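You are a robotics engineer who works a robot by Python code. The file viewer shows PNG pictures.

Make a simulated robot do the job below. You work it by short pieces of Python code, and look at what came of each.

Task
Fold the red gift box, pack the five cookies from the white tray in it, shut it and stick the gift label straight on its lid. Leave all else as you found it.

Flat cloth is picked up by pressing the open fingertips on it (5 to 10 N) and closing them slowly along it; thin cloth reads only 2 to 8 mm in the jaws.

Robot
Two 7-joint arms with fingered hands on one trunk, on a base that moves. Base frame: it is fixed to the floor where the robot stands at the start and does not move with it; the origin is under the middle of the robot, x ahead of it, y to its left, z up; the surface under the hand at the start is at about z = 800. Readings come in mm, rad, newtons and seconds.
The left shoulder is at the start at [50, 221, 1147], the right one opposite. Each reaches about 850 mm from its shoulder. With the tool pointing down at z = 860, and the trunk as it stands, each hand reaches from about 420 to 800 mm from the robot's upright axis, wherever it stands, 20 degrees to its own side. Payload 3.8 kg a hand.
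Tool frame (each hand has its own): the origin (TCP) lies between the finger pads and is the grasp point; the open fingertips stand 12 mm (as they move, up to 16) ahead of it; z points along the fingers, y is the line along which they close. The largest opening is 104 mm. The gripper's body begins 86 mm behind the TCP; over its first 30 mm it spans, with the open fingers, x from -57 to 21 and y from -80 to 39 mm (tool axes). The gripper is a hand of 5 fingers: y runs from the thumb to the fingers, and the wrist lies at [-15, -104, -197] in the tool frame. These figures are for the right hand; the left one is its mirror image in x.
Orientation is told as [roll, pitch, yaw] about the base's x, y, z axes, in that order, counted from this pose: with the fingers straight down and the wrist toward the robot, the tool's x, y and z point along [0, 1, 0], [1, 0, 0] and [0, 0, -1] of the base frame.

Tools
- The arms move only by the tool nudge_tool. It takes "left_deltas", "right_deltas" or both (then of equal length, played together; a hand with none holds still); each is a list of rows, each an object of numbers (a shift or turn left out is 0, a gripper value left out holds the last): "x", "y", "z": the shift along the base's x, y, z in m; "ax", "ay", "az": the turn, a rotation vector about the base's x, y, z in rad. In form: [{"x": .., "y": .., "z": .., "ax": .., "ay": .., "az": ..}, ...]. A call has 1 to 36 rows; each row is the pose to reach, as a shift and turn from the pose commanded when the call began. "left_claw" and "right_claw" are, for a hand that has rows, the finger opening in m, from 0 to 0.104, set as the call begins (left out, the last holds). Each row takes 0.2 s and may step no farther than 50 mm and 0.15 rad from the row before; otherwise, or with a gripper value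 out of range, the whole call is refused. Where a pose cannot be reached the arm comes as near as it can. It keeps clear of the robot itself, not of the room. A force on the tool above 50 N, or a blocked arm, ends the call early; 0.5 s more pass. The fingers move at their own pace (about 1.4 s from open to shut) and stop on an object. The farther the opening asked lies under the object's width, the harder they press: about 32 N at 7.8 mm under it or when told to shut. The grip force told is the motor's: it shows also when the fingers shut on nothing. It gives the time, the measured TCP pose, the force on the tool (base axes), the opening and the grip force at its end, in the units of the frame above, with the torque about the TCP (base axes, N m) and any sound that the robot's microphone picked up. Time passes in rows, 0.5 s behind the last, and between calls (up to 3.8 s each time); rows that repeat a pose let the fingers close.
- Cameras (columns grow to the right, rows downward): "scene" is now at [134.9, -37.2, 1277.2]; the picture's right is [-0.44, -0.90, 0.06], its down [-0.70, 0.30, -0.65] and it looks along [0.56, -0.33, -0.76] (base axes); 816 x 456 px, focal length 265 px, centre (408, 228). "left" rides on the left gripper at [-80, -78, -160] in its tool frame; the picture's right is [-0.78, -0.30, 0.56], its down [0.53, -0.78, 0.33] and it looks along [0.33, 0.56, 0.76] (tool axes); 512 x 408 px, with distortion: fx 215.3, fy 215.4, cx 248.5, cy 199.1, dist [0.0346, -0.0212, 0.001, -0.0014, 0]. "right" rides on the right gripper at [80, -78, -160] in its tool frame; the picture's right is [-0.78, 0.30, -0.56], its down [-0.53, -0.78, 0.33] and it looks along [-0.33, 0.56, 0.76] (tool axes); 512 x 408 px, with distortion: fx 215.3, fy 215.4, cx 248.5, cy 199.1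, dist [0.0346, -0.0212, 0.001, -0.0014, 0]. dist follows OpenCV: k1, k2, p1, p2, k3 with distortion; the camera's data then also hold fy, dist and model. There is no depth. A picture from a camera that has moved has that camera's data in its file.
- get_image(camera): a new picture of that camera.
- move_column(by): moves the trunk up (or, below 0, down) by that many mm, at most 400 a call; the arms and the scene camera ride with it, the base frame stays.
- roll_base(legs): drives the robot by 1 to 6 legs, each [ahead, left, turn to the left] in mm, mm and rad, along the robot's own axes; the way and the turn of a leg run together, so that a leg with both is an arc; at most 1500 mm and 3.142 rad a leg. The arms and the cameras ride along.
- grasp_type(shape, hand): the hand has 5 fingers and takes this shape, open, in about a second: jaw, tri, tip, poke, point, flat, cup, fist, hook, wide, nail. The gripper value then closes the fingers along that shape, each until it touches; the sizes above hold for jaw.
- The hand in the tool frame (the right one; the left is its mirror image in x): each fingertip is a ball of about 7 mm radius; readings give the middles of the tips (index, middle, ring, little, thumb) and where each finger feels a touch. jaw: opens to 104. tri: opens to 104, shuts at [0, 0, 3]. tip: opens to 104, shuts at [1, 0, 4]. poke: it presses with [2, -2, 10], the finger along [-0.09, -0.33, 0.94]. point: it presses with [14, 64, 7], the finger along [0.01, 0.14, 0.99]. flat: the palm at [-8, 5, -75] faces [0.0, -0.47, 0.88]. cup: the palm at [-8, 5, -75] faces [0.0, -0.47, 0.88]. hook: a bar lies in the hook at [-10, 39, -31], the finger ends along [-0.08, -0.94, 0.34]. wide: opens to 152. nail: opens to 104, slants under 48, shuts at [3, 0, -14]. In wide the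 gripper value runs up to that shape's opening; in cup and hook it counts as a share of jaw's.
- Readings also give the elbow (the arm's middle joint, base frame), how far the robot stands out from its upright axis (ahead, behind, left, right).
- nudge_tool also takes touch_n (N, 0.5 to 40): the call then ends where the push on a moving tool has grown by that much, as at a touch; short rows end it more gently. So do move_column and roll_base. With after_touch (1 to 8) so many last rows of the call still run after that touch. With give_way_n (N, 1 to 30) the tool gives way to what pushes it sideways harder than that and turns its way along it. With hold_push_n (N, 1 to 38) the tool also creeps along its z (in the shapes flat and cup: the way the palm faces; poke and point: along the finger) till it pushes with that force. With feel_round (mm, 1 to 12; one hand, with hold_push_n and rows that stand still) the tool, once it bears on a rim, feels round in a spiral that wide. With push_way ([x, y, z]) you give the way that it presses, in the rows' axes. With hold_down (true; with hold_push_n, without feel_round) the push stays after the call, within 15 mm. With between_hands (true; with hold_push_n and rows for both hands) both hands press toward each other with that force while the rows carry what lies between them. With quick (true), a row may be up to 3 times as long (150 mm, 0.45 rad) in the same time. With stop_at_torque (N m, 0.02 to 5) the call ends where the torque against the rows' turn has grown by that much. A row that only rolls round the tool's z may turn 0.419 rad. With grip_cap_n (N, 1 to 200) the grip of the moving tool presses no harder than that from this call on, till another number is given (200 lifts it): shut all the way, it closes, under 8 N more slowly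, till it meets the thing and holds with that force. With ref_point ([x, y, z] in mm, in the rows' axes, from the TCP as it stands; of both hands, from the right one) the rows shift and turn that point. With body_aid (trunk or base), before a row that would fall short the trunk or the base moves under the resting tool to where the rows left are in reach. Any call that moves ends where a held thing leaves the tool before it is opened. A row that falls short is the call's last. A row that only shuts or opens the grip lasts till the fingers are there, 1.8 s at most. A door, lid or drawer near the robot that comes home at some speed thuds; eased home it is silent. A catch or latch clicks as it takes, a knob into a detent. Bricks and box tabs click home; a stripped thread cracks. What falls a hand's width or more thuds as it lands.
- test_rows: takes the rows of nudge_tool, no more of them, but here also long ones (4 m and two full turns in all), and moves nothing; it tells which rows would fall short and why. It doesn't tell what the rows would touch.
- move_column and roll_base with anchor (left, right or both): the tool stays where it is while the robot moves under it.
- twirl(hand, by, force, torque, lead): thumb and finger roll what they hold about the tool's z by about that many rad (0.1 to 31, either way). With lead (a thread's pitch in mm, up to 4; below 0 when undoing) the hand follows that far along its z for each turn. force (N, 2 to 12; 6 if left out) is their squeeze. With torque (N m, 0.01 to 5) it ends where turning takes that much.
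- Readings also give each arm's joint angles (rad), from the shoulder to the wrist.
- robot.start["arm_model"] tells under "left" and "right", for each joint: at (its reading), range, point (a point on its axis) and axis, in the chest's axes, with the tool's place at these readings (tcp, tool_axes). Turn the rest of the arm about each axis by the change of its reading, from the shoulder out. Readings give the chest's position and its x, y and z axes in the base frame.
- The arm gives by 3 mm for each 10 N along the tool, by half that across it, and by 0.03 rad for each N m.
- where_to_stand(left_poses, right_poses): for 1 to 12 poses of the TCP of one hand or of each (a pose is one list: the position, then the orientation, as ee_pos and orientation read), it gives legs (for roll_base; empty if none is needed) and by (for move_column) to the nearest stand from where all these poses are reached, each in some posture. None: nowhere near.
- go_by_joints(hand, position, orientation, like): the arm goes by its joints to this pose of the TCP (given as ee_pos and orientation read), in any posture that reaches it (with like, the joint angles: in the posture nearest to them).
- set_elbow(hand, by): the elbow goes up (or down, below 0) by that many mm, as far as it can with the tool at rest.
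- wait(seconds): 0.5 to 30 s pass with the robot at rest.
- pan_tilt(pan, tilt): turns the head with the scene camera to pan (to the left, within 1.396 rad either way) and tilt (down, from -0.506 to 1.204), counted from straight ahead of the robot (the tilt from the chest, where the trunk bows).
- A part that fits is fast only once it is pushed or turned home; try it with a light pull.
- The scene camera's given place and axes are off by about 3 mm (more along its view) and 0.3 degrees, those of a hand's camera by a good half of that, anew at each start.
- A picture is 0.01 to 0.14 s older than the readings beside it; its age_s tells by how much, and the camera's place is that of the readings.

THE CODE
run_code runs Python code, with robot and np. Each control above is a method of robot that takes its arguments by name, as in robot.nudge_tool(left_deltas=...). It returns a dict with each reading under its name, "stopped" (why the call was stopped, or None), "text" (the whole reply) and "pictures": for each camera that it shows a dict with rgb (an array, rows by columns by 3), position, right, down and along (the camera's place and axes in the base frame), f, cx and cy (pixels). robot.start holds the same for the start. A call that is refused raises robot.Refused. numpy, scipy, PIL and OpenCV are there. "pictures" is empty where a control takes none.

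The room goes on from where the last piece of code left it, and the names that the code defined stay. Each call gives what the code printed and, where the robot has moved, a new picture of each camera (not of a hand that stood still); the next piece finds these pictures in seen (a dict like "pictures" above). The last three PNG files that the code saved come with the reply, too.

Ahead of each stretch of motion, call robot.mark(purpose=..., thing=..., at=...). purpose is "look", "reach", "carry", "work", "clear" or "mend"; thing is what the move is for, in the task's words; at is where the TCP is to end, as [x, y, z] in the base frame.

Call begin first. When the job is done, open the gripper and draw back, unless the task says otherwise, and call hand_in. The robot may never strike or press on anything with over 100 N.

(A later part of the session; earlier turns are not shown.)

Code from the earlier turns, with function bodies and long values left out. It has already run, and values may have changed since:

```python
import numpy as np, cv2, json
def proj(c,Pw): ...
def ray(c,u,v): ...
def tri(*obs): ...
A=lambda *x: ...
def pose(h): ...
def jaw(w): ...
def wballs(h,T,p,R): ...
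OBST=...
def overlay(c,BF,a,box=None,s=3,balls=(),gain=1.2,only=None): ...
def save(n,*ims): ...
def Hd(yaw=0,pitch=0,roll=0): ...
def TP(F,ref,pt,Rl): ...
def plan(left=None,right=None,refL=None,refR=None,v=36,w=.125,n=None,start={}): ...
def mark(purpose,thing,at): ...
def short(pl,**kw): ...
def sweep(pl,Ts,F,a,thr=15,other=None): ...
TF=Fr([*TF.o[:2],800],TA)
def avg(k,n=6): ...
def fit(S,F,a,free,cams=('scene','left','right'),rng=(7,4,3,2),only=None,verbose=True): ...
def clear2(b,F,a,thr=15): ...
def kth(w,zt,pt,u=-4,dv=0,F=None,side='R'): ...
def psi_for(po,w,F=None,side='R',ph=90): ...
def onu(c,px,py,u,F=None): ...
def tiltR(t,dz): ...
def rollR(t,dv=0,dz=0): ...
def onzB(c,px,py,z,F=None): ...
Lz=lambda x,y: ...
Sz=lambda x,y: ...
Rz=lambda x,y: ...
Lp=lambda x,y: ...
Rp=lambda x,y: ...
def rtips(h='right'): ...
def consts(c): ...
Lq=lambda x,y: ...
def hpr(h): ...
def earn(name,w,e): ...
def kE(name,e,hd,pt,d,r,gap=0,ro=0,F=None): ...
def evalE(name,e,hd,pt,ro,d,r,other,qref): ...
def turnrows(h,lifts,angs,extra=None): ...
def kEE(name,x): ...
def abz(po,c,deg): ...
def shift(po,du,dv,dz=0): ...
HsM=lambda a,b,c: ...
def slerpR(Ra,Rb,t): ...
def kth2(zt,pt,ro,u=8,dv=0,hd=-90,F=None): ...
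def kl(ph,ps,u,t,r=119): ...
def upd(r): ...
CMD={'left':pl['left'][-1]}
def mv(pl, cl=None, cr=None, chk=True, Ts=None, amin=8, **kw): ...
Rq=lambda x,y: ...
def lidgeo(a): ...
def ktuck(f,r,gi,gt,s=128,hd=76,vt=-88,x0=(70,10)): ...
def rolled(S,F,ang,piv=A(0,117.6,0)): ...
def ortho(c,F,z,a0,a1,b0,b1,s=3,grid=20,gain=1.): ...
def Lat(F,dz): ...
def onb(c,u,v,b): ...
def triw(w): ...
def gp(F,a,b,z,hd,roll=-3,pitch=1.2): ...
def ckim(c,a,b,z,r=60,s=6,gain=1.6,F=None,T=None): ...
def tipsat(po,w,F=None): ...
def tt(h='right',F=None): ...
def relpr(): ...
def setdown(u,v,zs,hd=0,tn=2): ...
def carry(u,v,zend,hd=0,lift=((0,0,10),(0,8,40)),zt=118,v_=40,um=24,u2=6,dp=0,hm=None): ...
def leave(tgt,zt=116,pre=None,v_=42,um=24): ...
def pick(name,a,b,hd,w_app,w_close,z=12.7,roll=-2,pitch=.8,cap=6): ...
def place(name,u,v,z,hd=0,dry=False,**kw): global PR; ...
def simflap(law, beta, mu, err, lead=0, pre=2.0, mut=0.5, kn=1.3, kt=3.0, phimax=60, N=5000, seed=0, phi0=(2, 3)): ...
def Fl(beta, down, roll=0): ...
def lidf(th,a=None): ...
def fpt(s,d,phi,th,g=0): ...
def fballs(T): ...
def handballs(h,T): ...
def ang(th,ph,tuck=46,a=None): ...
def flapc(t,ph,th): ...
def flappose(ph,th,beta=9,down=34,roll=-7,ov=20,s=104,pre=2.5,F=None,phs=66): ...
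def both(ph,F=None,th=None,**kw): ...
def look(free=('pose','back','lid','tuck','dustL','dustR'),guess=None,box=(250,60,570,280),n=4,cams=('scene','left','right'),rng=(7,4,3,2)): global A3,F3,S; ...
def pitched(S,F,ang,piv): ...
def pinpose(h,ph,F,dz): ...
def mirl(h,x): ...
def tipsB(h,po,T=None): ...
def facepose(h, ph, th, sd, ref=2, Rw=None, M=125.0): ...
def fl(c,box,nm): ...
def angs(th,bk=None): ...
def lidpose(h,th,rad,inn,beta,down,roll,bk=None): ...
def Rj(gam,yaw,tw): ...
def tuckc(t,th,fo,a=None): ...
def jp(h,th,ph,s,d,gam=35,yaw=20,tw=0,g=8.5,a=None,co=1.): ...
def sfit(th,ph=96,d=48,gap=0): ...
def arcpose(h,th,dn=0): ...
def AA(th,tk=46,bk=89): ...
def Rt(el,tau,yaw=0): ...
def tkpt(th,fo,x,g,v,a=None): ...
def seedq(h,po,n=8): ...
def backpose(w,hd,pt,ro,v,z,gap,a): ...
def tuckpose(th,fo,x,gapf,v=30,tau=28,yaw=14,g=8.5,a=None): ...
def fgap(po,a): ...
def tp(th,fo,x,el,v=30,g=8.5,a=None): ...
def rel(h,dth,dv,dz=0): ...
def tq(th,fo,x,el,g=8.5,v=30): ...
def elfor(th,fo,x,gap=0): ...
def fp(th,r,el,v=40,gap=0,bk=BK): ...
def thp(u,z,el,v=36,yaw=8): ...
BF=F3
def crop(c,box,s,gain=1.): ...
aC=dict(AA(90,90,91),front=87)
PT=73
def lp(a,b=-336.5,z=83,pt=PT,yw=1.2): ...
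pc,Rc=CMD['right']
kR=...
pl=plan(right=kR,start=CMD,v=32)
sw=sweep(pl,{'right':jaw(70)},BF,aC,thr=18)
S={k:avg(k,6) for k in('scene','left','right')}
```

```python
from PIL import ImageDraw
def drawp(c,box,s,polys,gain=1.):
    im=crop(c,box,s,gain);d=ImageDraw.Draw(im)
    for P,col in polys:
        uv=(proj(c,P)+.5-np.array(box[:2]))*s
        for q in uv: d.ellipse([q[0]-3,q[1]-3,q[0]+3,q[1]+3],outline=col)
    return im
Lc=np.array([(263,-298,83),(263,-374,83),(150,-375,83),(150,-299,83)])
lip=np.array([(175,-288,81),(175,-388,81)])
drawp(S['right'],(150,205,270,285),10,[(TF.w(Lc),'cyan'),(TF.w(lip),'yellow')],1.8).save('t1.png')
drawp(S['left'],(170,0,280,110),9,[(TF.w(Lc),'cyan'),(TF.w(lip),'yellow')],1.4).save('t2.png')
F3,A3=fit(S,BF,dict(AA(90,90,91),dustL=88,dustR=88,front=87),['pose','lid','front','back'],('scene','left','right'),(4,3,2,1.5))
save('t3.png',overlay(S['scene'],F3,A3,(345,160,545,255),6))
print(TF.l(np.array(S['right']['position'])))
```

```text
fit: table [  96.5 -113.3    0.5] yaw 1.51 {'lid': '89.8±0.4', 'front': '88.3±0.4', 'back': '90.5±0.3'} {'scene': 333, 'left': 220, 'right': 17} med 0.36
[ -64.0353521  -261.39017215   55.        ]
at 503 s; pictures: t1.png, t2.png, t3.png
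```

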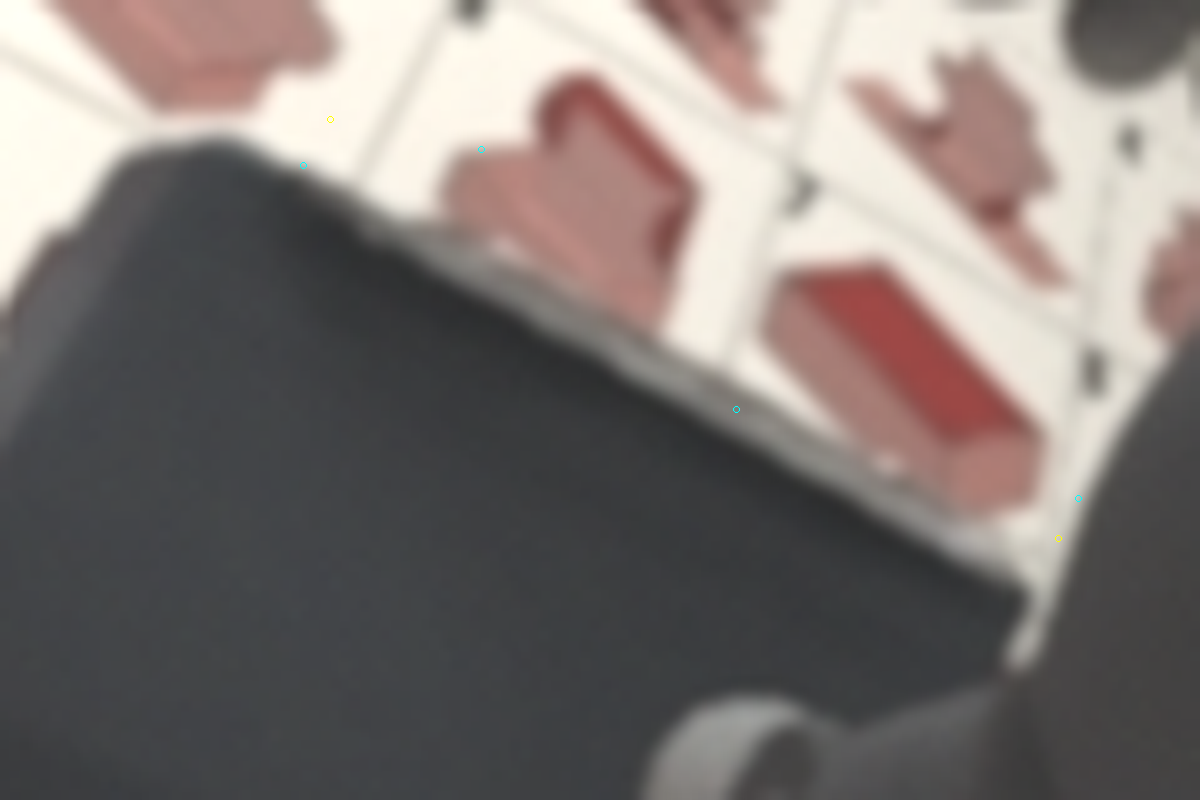

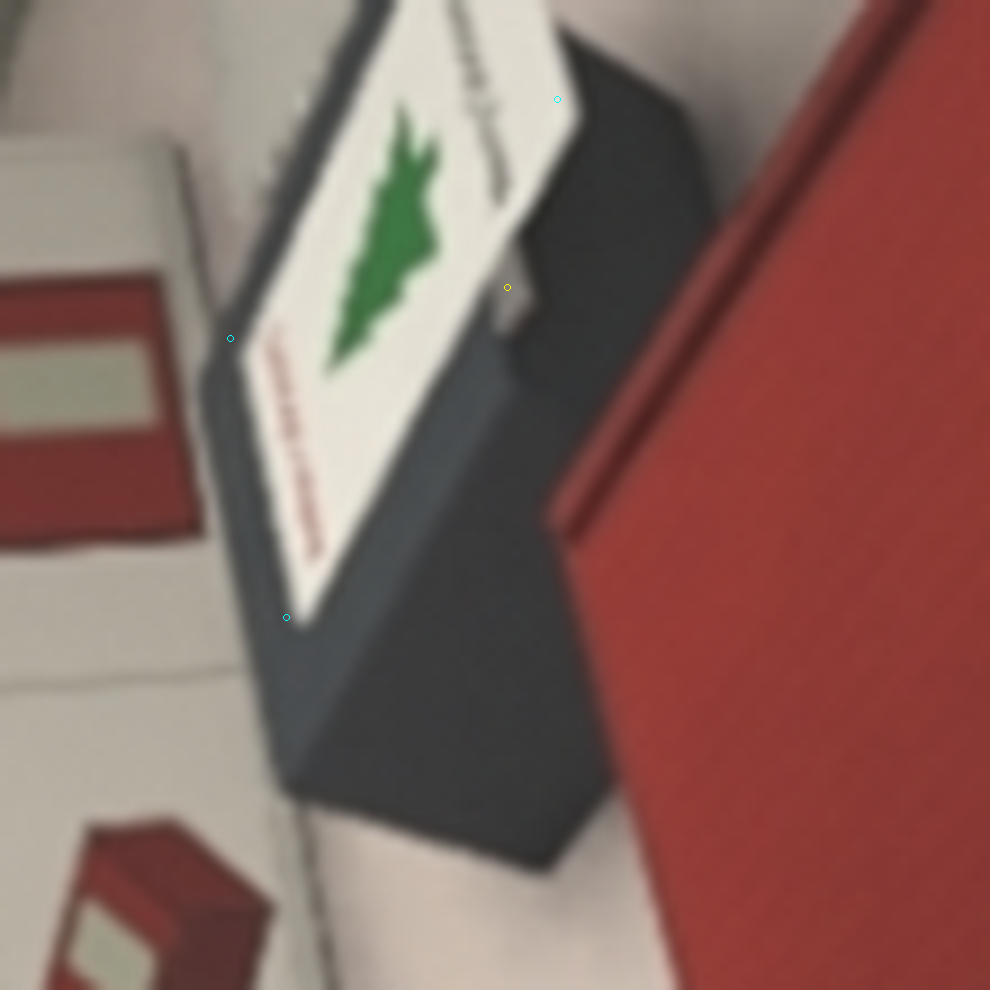

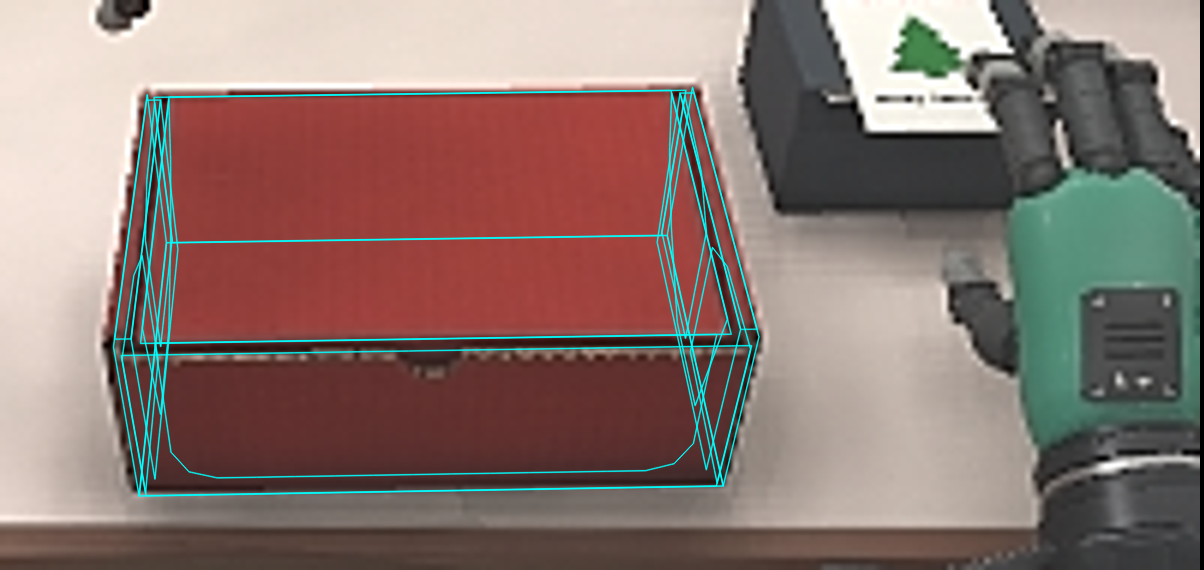

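```python
crop(S['scene'],(460,145,532,202),16).save('t1.png')
sc=lambda x,y:(S['scene'],x/16+460-.5,y/16+145-.5)
lf=lambda x,y:(S['left'],x/9+170-.5,y/9-.5)
rt=lambda x,y:(S['right'],x/10+150-.5,y/10+205-.5)
for n,obs in dict(FL=[sc(470,592),lf(584,118)],FL3=[sc(470,592),lf(584,118),rt(425,222)],FL2=[lf(584,118),rt(425,222)],BL=[sc(335,192),lf(300,632)],BR=[sc(768,188),lf(240,352)],lip=[lf(535,300),rt(365,232),sc(372,512)]).items():
    p,e=tri(*obs);print(n,TF.l(p).round(1),np.round(e,1))
def ona(o,a):
    p,d=ray(*o);p=TF.l(p);d=TF.R.T@d;return (p+d*(a-p[0])/d[0]).round(1)
for a in (150,156): print([ona(rt(*q),a) for q in[(425,222),(560,290),(700,365),(850,445),(945,490)]])
crop(S['right'],(165,210,265,275),12,2.0).save('t2.png')
```

```text
FL [ 151.4 -299.7   78.5] [1.6 1.6]
FL3 [ 152.8 -300.    76.5] [2.4 1.8 2.5]
FL2 [ 151.  -299.    75.7] [1.5 1.5]
BL [ 267.1 -299.5   79.5] [1.5 1.5]
BR [ 266.8 -375.9   80.5] [1.6 1.6]
lip [ 180.  -294.7   72.7] [1.9 3.3 4. ]
[array([ 150. , -298. ,   74.3]), array([ 150. , -312.9,   75. ]), array([ 150. , -329.4,   75.4]), array([ 150. , -348.1,   75.9]), array([ 150. , -360.1,   76.7])]
[array([ 156. , -299. ,   74.8]), array([ 156. , -314.4,   75.5]), array([ 156. , -331.4,   75.9]), array([ 156. , -350.5,   76.4]), array([ 156. , -362.9,   77.3])]
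at 503 s; pictures: t1.png, t2.png
```

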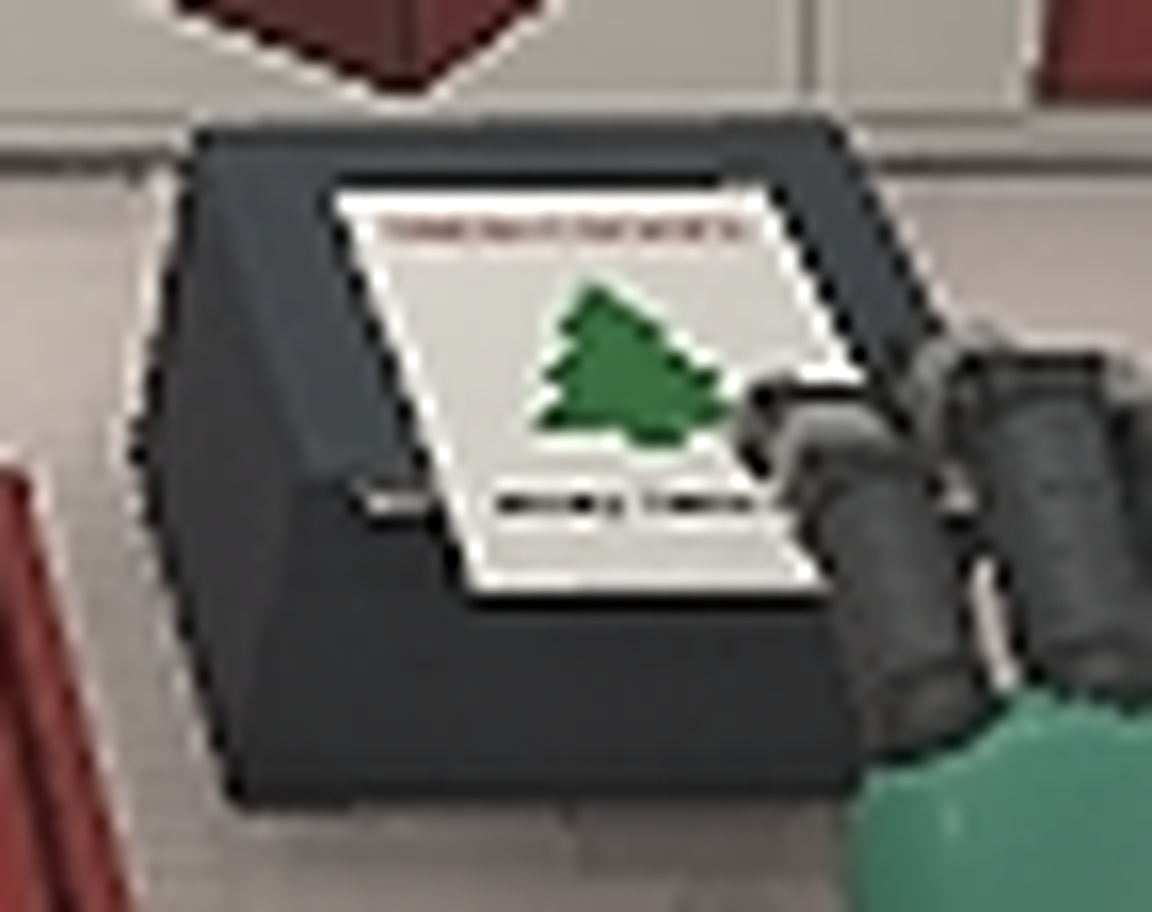

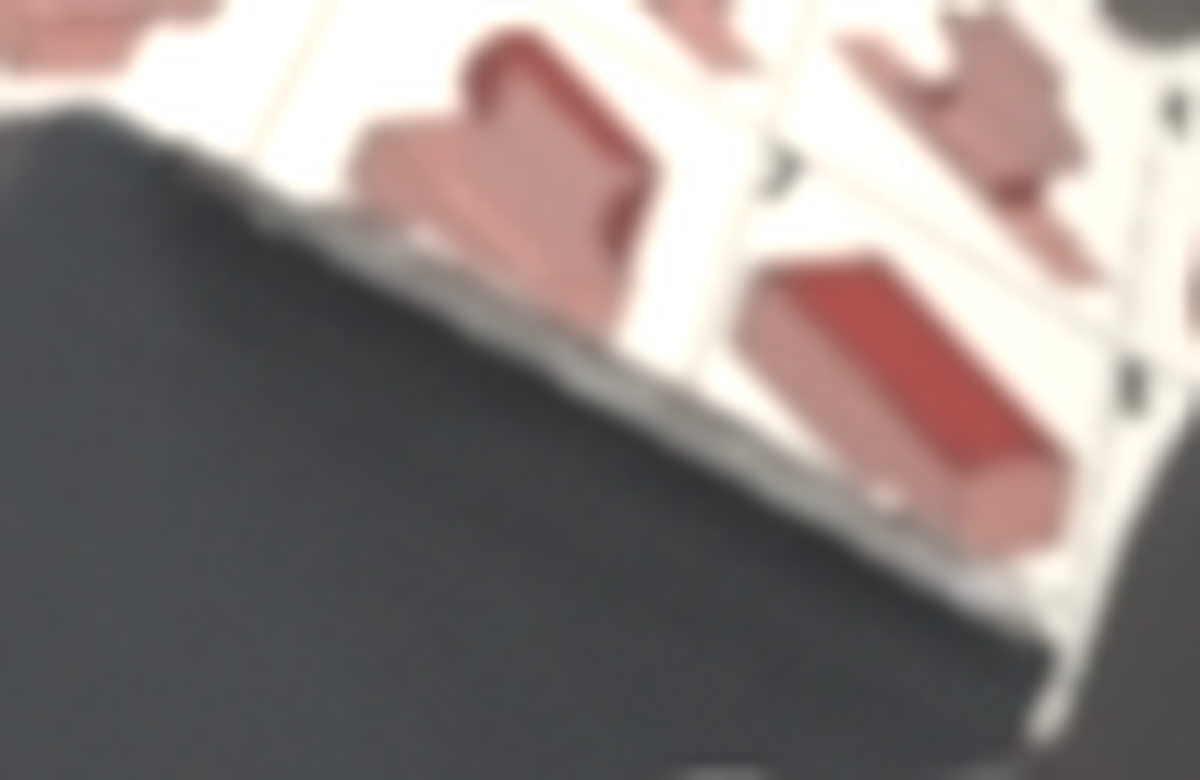

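```python
BF=F3;AN=dict(A3);aC=dict(AA(90,90,90.5),front=87.5)
OBST['label']=(A(151,-378,75),A(269,-298,79));OBST['disp']=(A(179,-403,0),A(305,-278,78))
kR=[lp(138,-337.5,77.5,yw=.6),lp(165,-337.5,76.5,yw=.6)]
pl=plan(right=kR,start=CMD,v=11)
print(short(pl),sweep(pl,{'right':jaw(26)},BF,aC,thr=22))
mark('reach','gift label',kR[-1][0])
r=mv(pl,cr=26,Ts={'right':jaw(26)},amin=3)
tt('right')
S={k:avg(k,4) for k in('scene','left','right')}
p,R=pose('right')
drawp(S['right'],(170,185,310,295),9,[([p+R@A(0,0,3.5)],'cyan')],1.8).save('t1.png')
crop(S['left'],(170,0,300,110),8,1.4).save('t2.png')
```

```text
N=6 every row is in reach {'hands': (269, 'l2', 'cam', 5), 'r:label': (9, 'm2', 5), 'r:disp': (12, 'm2', 5), 'r:table': (17, 'wrist', 5)}
stopped: None t 504.7
  right B [  59.2 -224.6   75.8] F [-0.3  0.3  0.3] M [ 0.01 -0.02  0.01] w 26.7 g 0.0 q [ 0.4 -0.   0.1  1.2 -0.4  0.4  0.3]
  > right joints allow a turn about the tool's z of: [0.349, -5.061]
  > stops so far: 1
  off right [ 0.   1.3 -1.2] 0.5
right tips [[170.3, -330.3, 92.6], [171.4, -347.1, 94.5], [158.1, -335.5, 57.9]] touch [None, None, None, None, None]
at 505 s; pictures: scene, right, t1.png, t2.png
```

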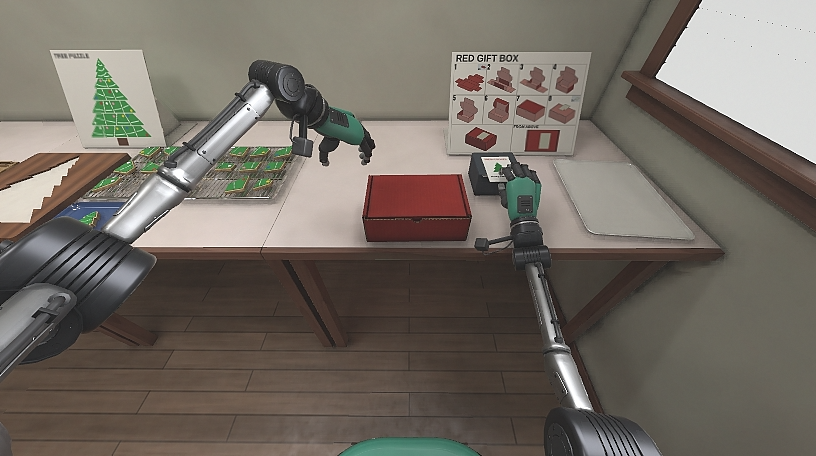

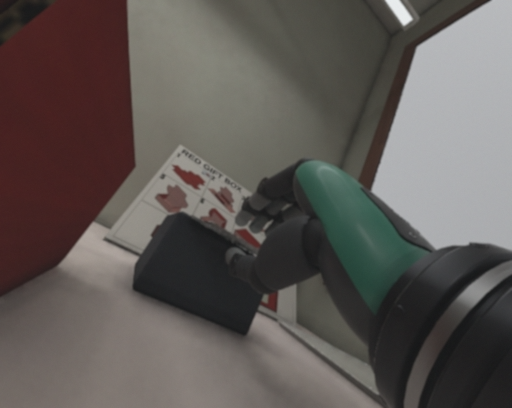

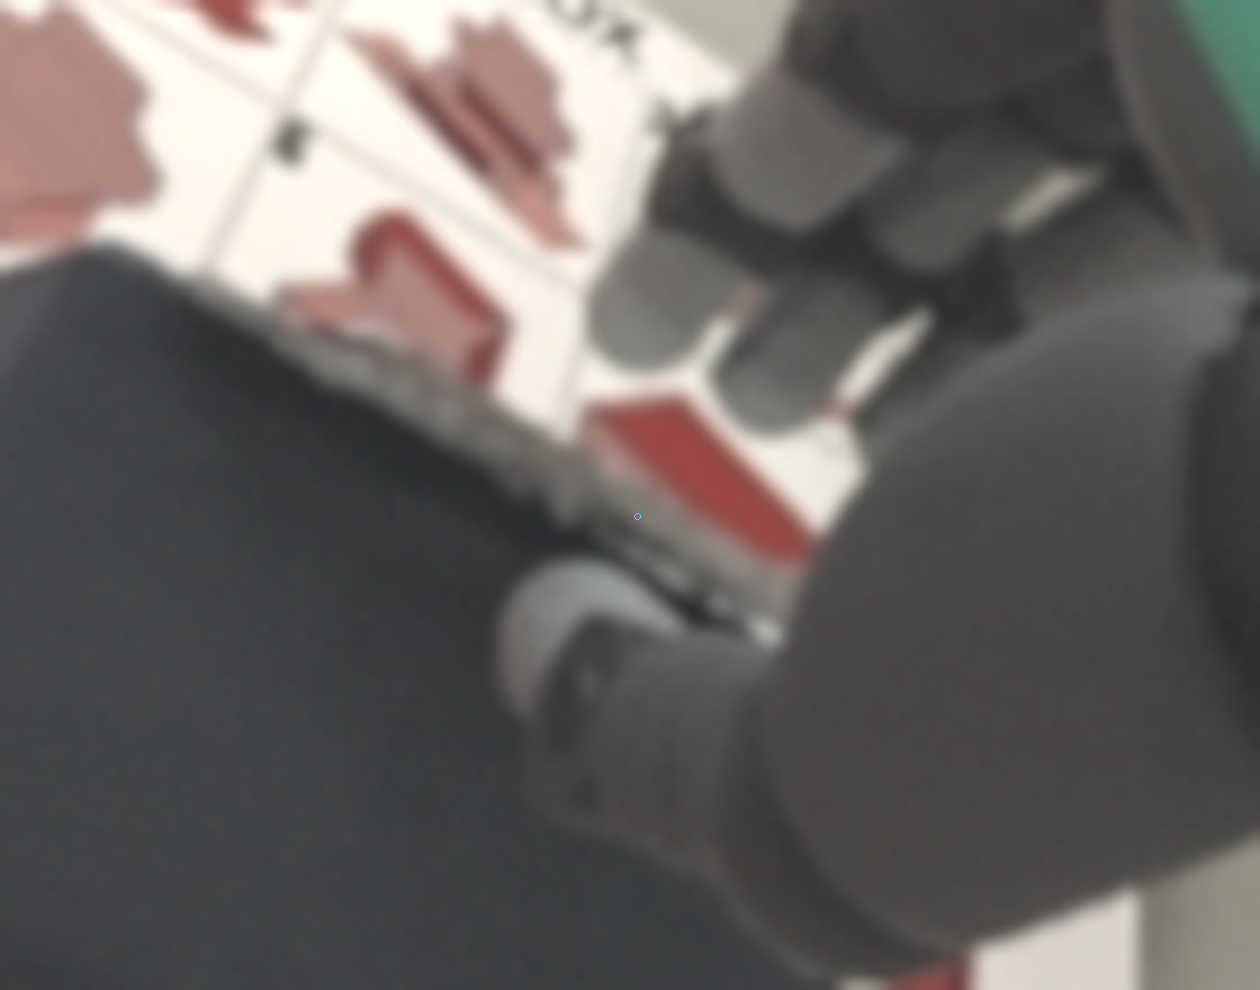

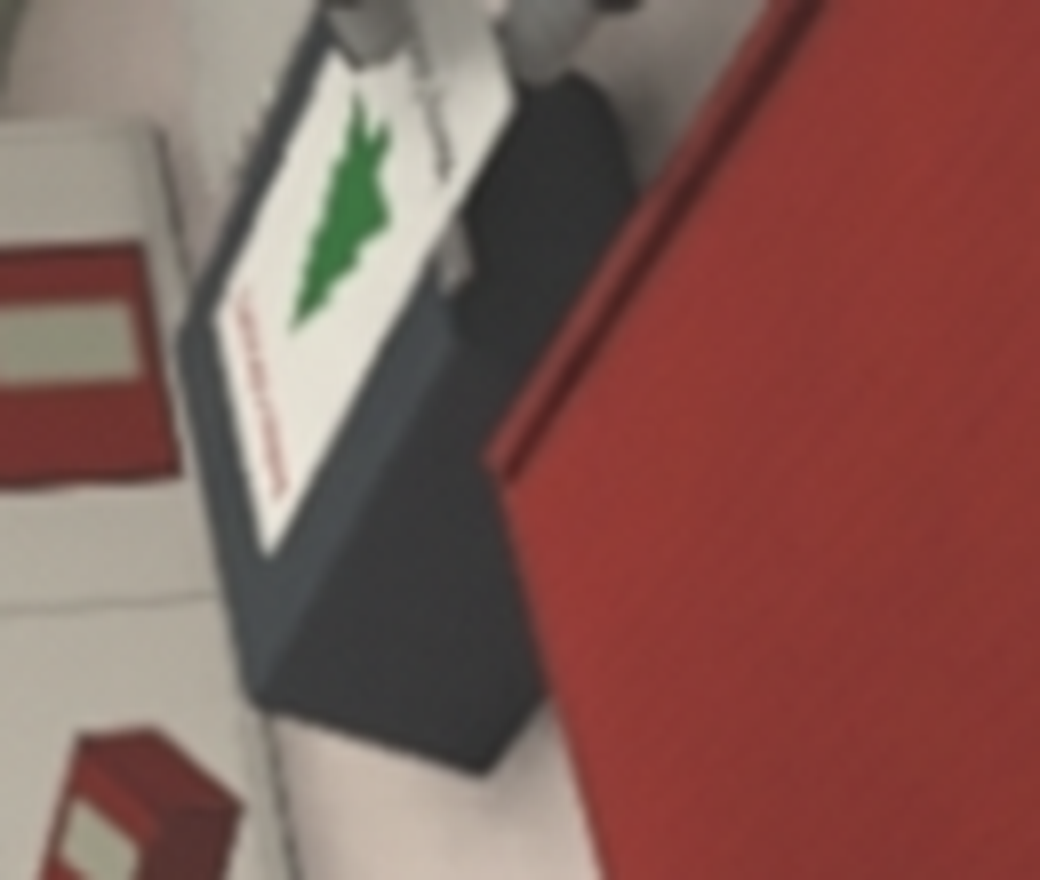

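```python
o2=(S['right'],335/9+170-.5,318/9+185-.5)
p,e=tri(o2,(S['left'],519/8+170-.5,104/8-.5));print(TF.l(p).round(1),np.round(e,1))
g0=lp(167.5,-337,76,yw=.6)
pl={'right':[g0]*4}
mark('reach','gift label',g0[0])
r=mv(pl,cr=0,chk=False,grip_cap_n=12)
tt('right')
S={k:avg(k,4) for k in('scene','left','right')}
p,R=pose('right')
drawp(S['right'],(170,185,310,295),9,[([p+R@A(0,0,3.5)],'cyan')],1.8).save('t1.png')
crop(S['left'],(170,0,300,110),8,1.4).save('t2.png')
```

```text
[ 150.3 -297.2   76.3] [1.9 1.9]
stopped: None t 506.0
  right B [  60.8 -225.8   78.9] F [ 0.9 -0.   0.6] M [-0.04 -0.04  0.03] w 0.2 g 11.7 q [ 0.4 -0.   0.1  1.2 -0.4  0.4  0.3]
  > left_mean force: [0.15, -0.23, -0.04]
  > right_mean force: [0.13, -0.22, 0.09]
  > right_touch: [[6.3, -2.1, 6.4], [-11.0, -1.2, 6.4], [-27.9, -1.9, 3.4], -, [0.8, -4.6, 0.0]]
  > right joints allow a turn about the tool's z of: [0.349, -5.061]
  > stops so far: 1
  off right [-0.9 -0.3  2.4] 0.3
right tips [[167.6, -331.4, 81.6], [168.8, -349.1, 82.9], [164.3, -337.5, 69.5]] touch [[168.7, -331.0, 75.5], [169.1, -348.3, 76.4], [166.1, -365.2, 76.6], None, [161.9, -336.6, 75.0]]
at 506 s; pictures: scene, right, t1.png, t2.png
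```

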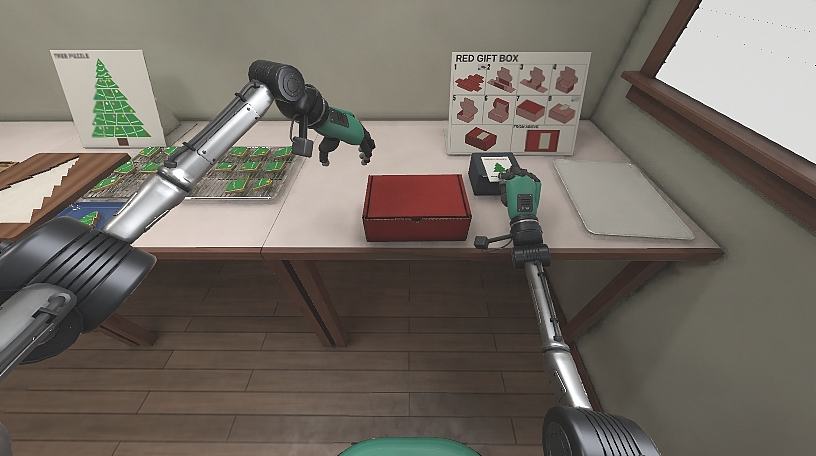

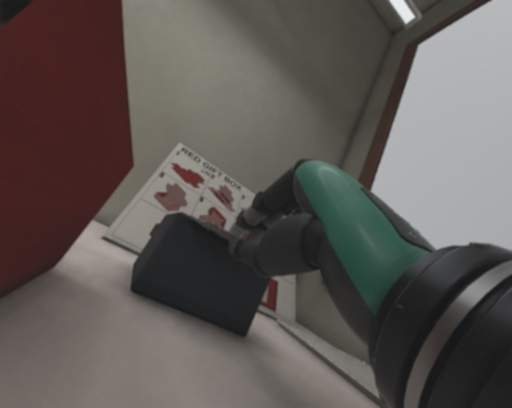

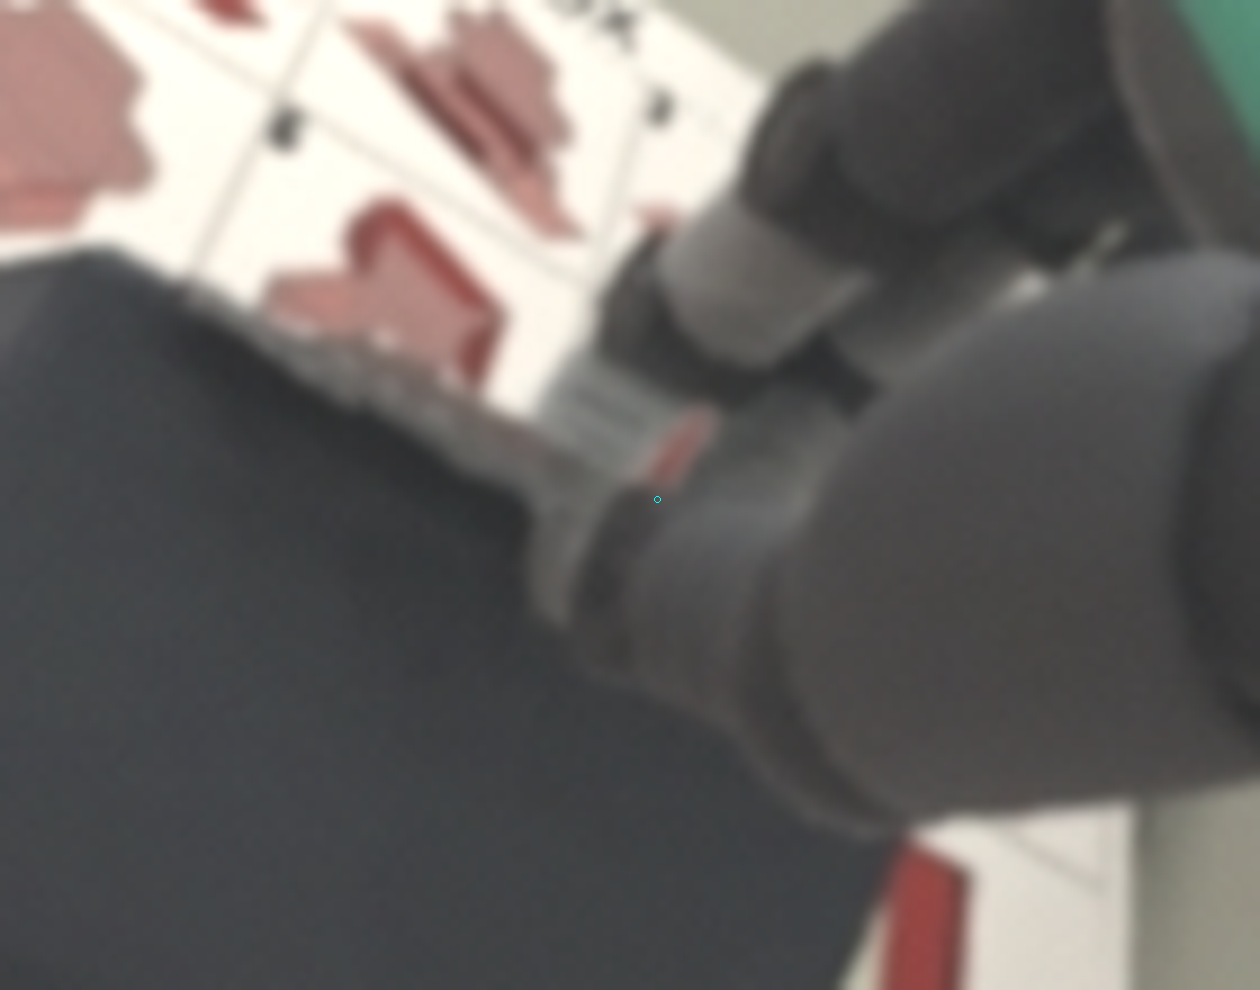

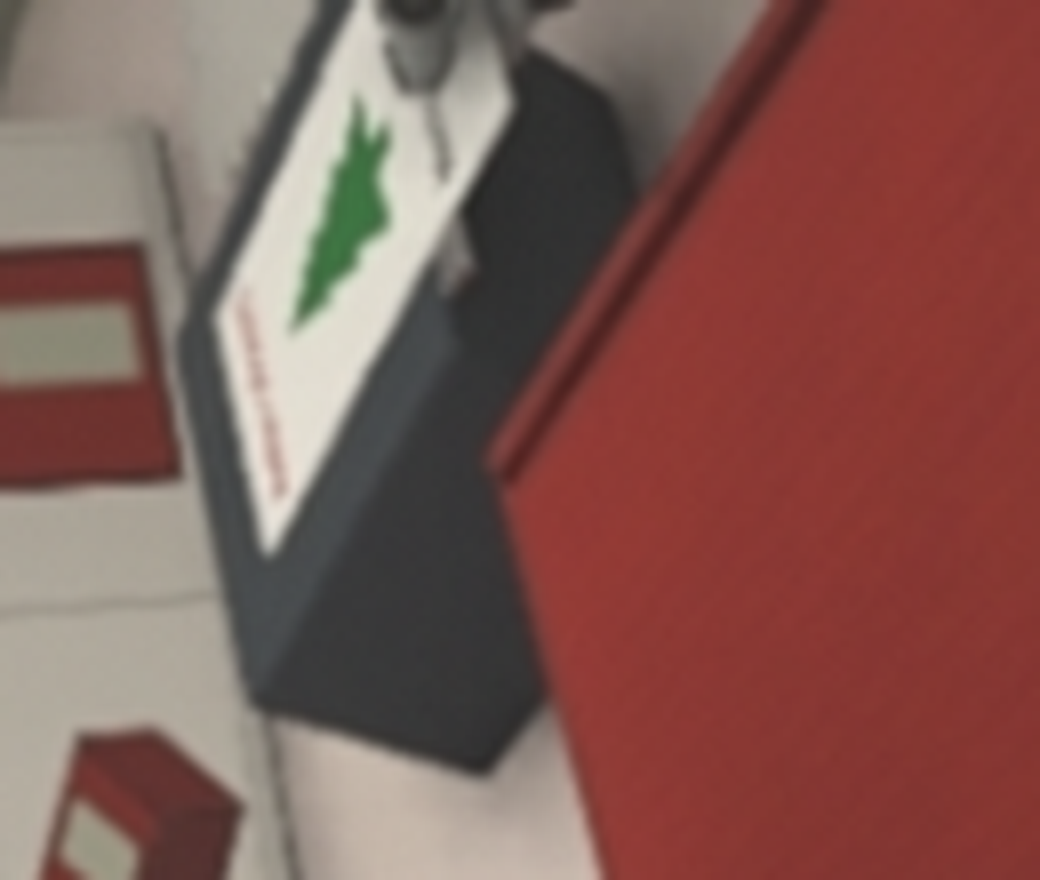

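```python
pc,Rc=pose('right');CMD['right']=(pc,Rc)
kR=[(pc+TF.R@A(-3,0,8),Rc),(pc+TF.R@A(-12,0,22),Rc)]
pl=plan(right=kR,start=CMD,v=5)
mark('work','peel the gift label off its dispenser',kR[-1][0])
r=mv(pl,chk=False,touch_n=6)
tt('right')
S={k:avg(k,4) for k in('scene','left','right')}
crop(S['right'],(130,150,330,310),6,1.8).save('t1.png')
crop(S['left'],(160,0,300,110),8,1.4).save('t2.png')
crop(S['scene'],(455,135,555,215),11).save('t3.png')
```

```text
stopped: None t 507.6
  right B [  50.  -224.8   99.2] F [0.1 0.4 0.5] M [ 0.01  0.02 -0.01] w 0.2 g 12.2 q [ 0.4 -0.   0.1  1.4 -0.4  0.3  0.4]
  > right_touch: [[7.0, -2.2, 3.4], [-11.1, -1.5, 2.2], -, -, [0.4, -2.2, 3.1]]
  > right joints allow a turn about the tool's z of: [0.349, -5.061]
  > stops so far: 1
  off right [ 1.1  0.6 -1.7] 0.1
right tips [[156.9, -329.7, 100.6], [157.0, -347.7, 102.3], [153.3, -335.5, 91.9]] touch [[154.9, -329.7, 96.6], [154.1, -347.8, 97.6], None, None, [154.7, -336.3, 96.7]]
at 508 s; pictures: scene, right, t1.png, t2.png, t3.png
```

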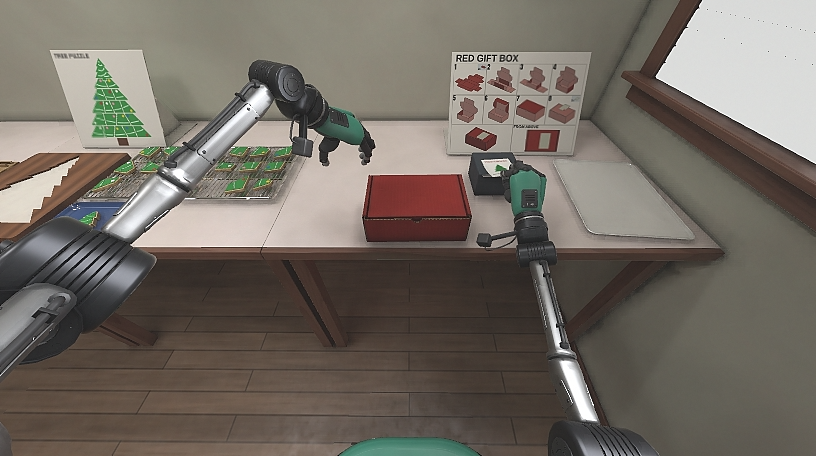

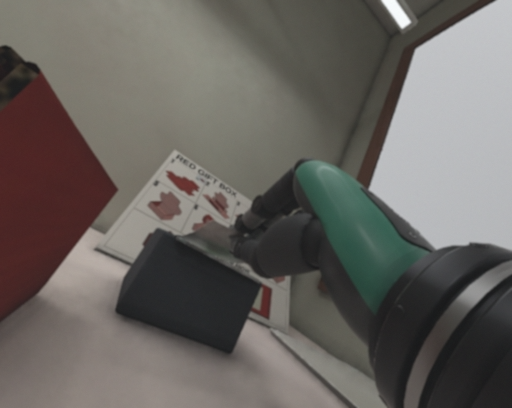

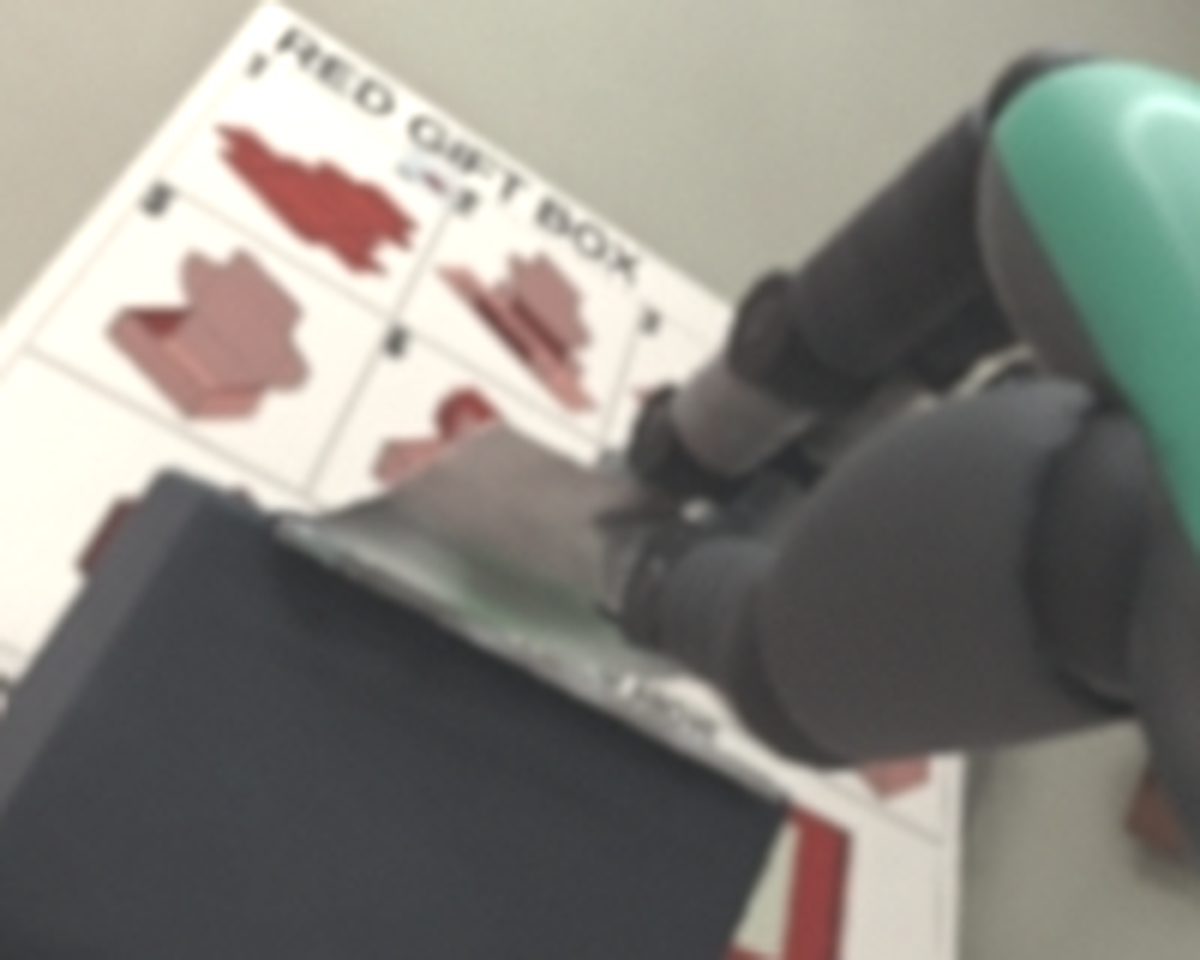

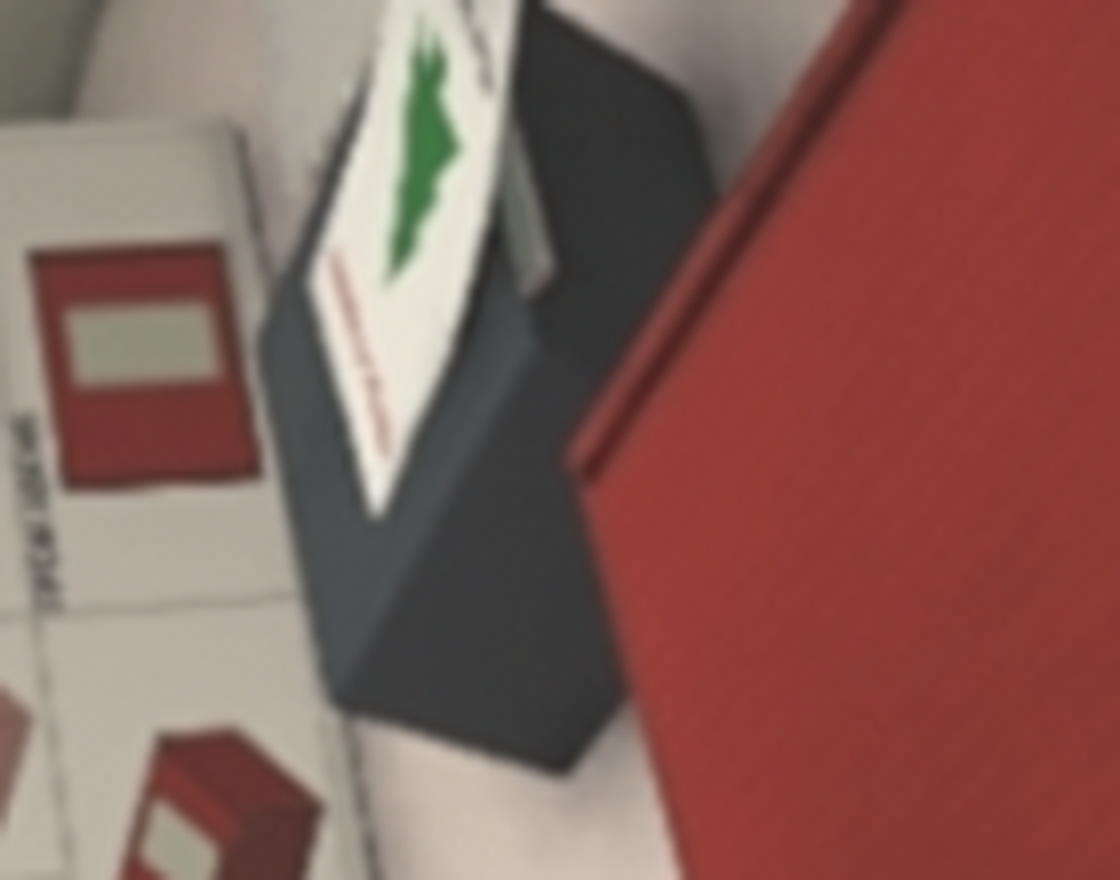

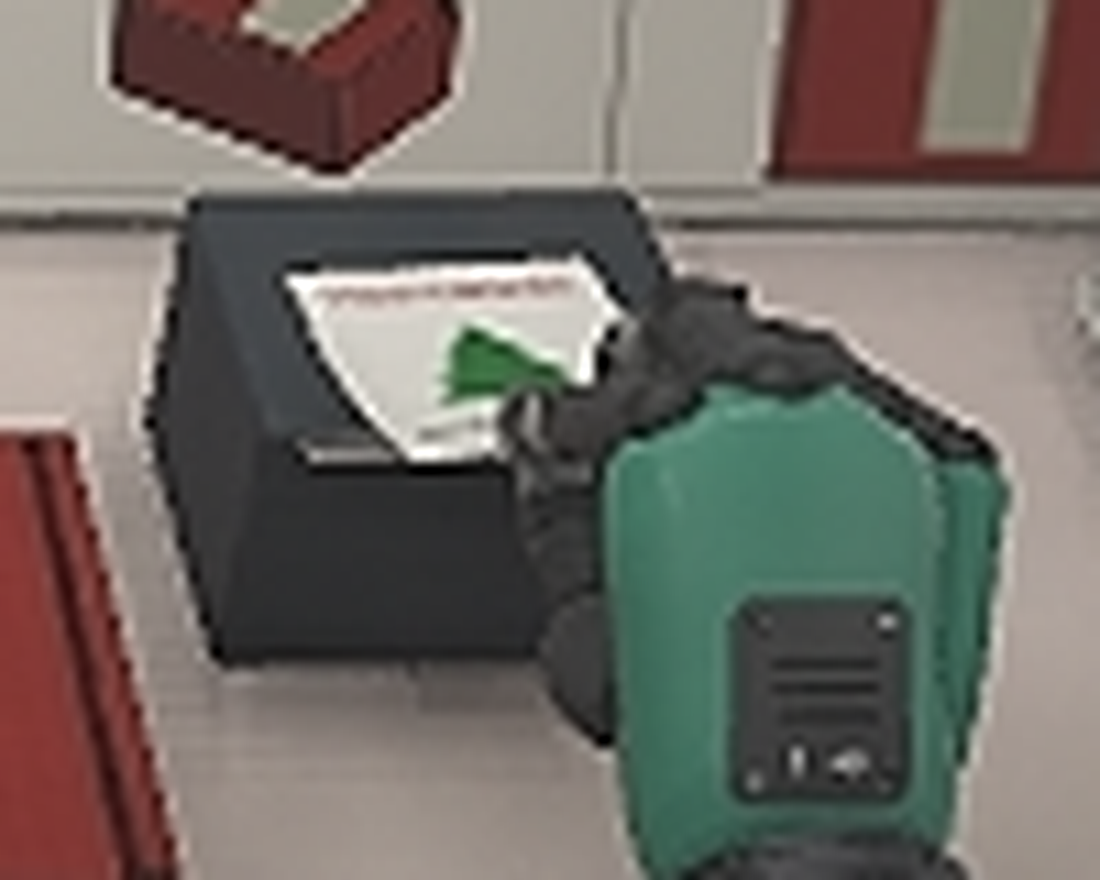

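```python
kR=[lp(146,-334,135,yw=.8),lp(122,-300,178,yw=1.2)]
pl=plan(right=kR,start=CMD,v=16)
mark('carry','gift label',kR[-1][0])
r=mv(pl)
tt('right')
S={k:avg(k,4) for k in('scene','left','right')}
crop(S['right'],(130,170,330,330),6,1.8).save('t1.png')
crop(S['left'],(130,0,300,130),7,1.4).save('t2.png')
crop(S['scene'],(455,125,565,215),11).save('t3.png')
```

```text
stopped: None t 509.7
  right B [  16.8 -187.2  178.3] F [-0.7 -0.  -0.1] M [-0.04 -0.06  0.02] w 0.2 g 12.0 q [ 0.3 -0.   0.   1.7 -0.4  0.1  0.4]
  > right_touch: [[7.0, -2.6, 4.3], [-12.0, -0.1, 2.8], -, -, [0.4, -1.7, 3.2]]
  > right joints allow a turn about the tool's z of: [0.175, -5.236]
  > stops so far: 1
right tips [[122.7, -292.9, 179.7], [123.0, -310.9, 181.5], [119.2, -298.7, 171.0]] touch [[121.5, -292.9, 175.1], [121.1, -311.9, 177.9], None, None, [120.8, -299.5, 176.2]]
at 510 s; pictures: scene, right, t1.png, t2.png, t3.png
```

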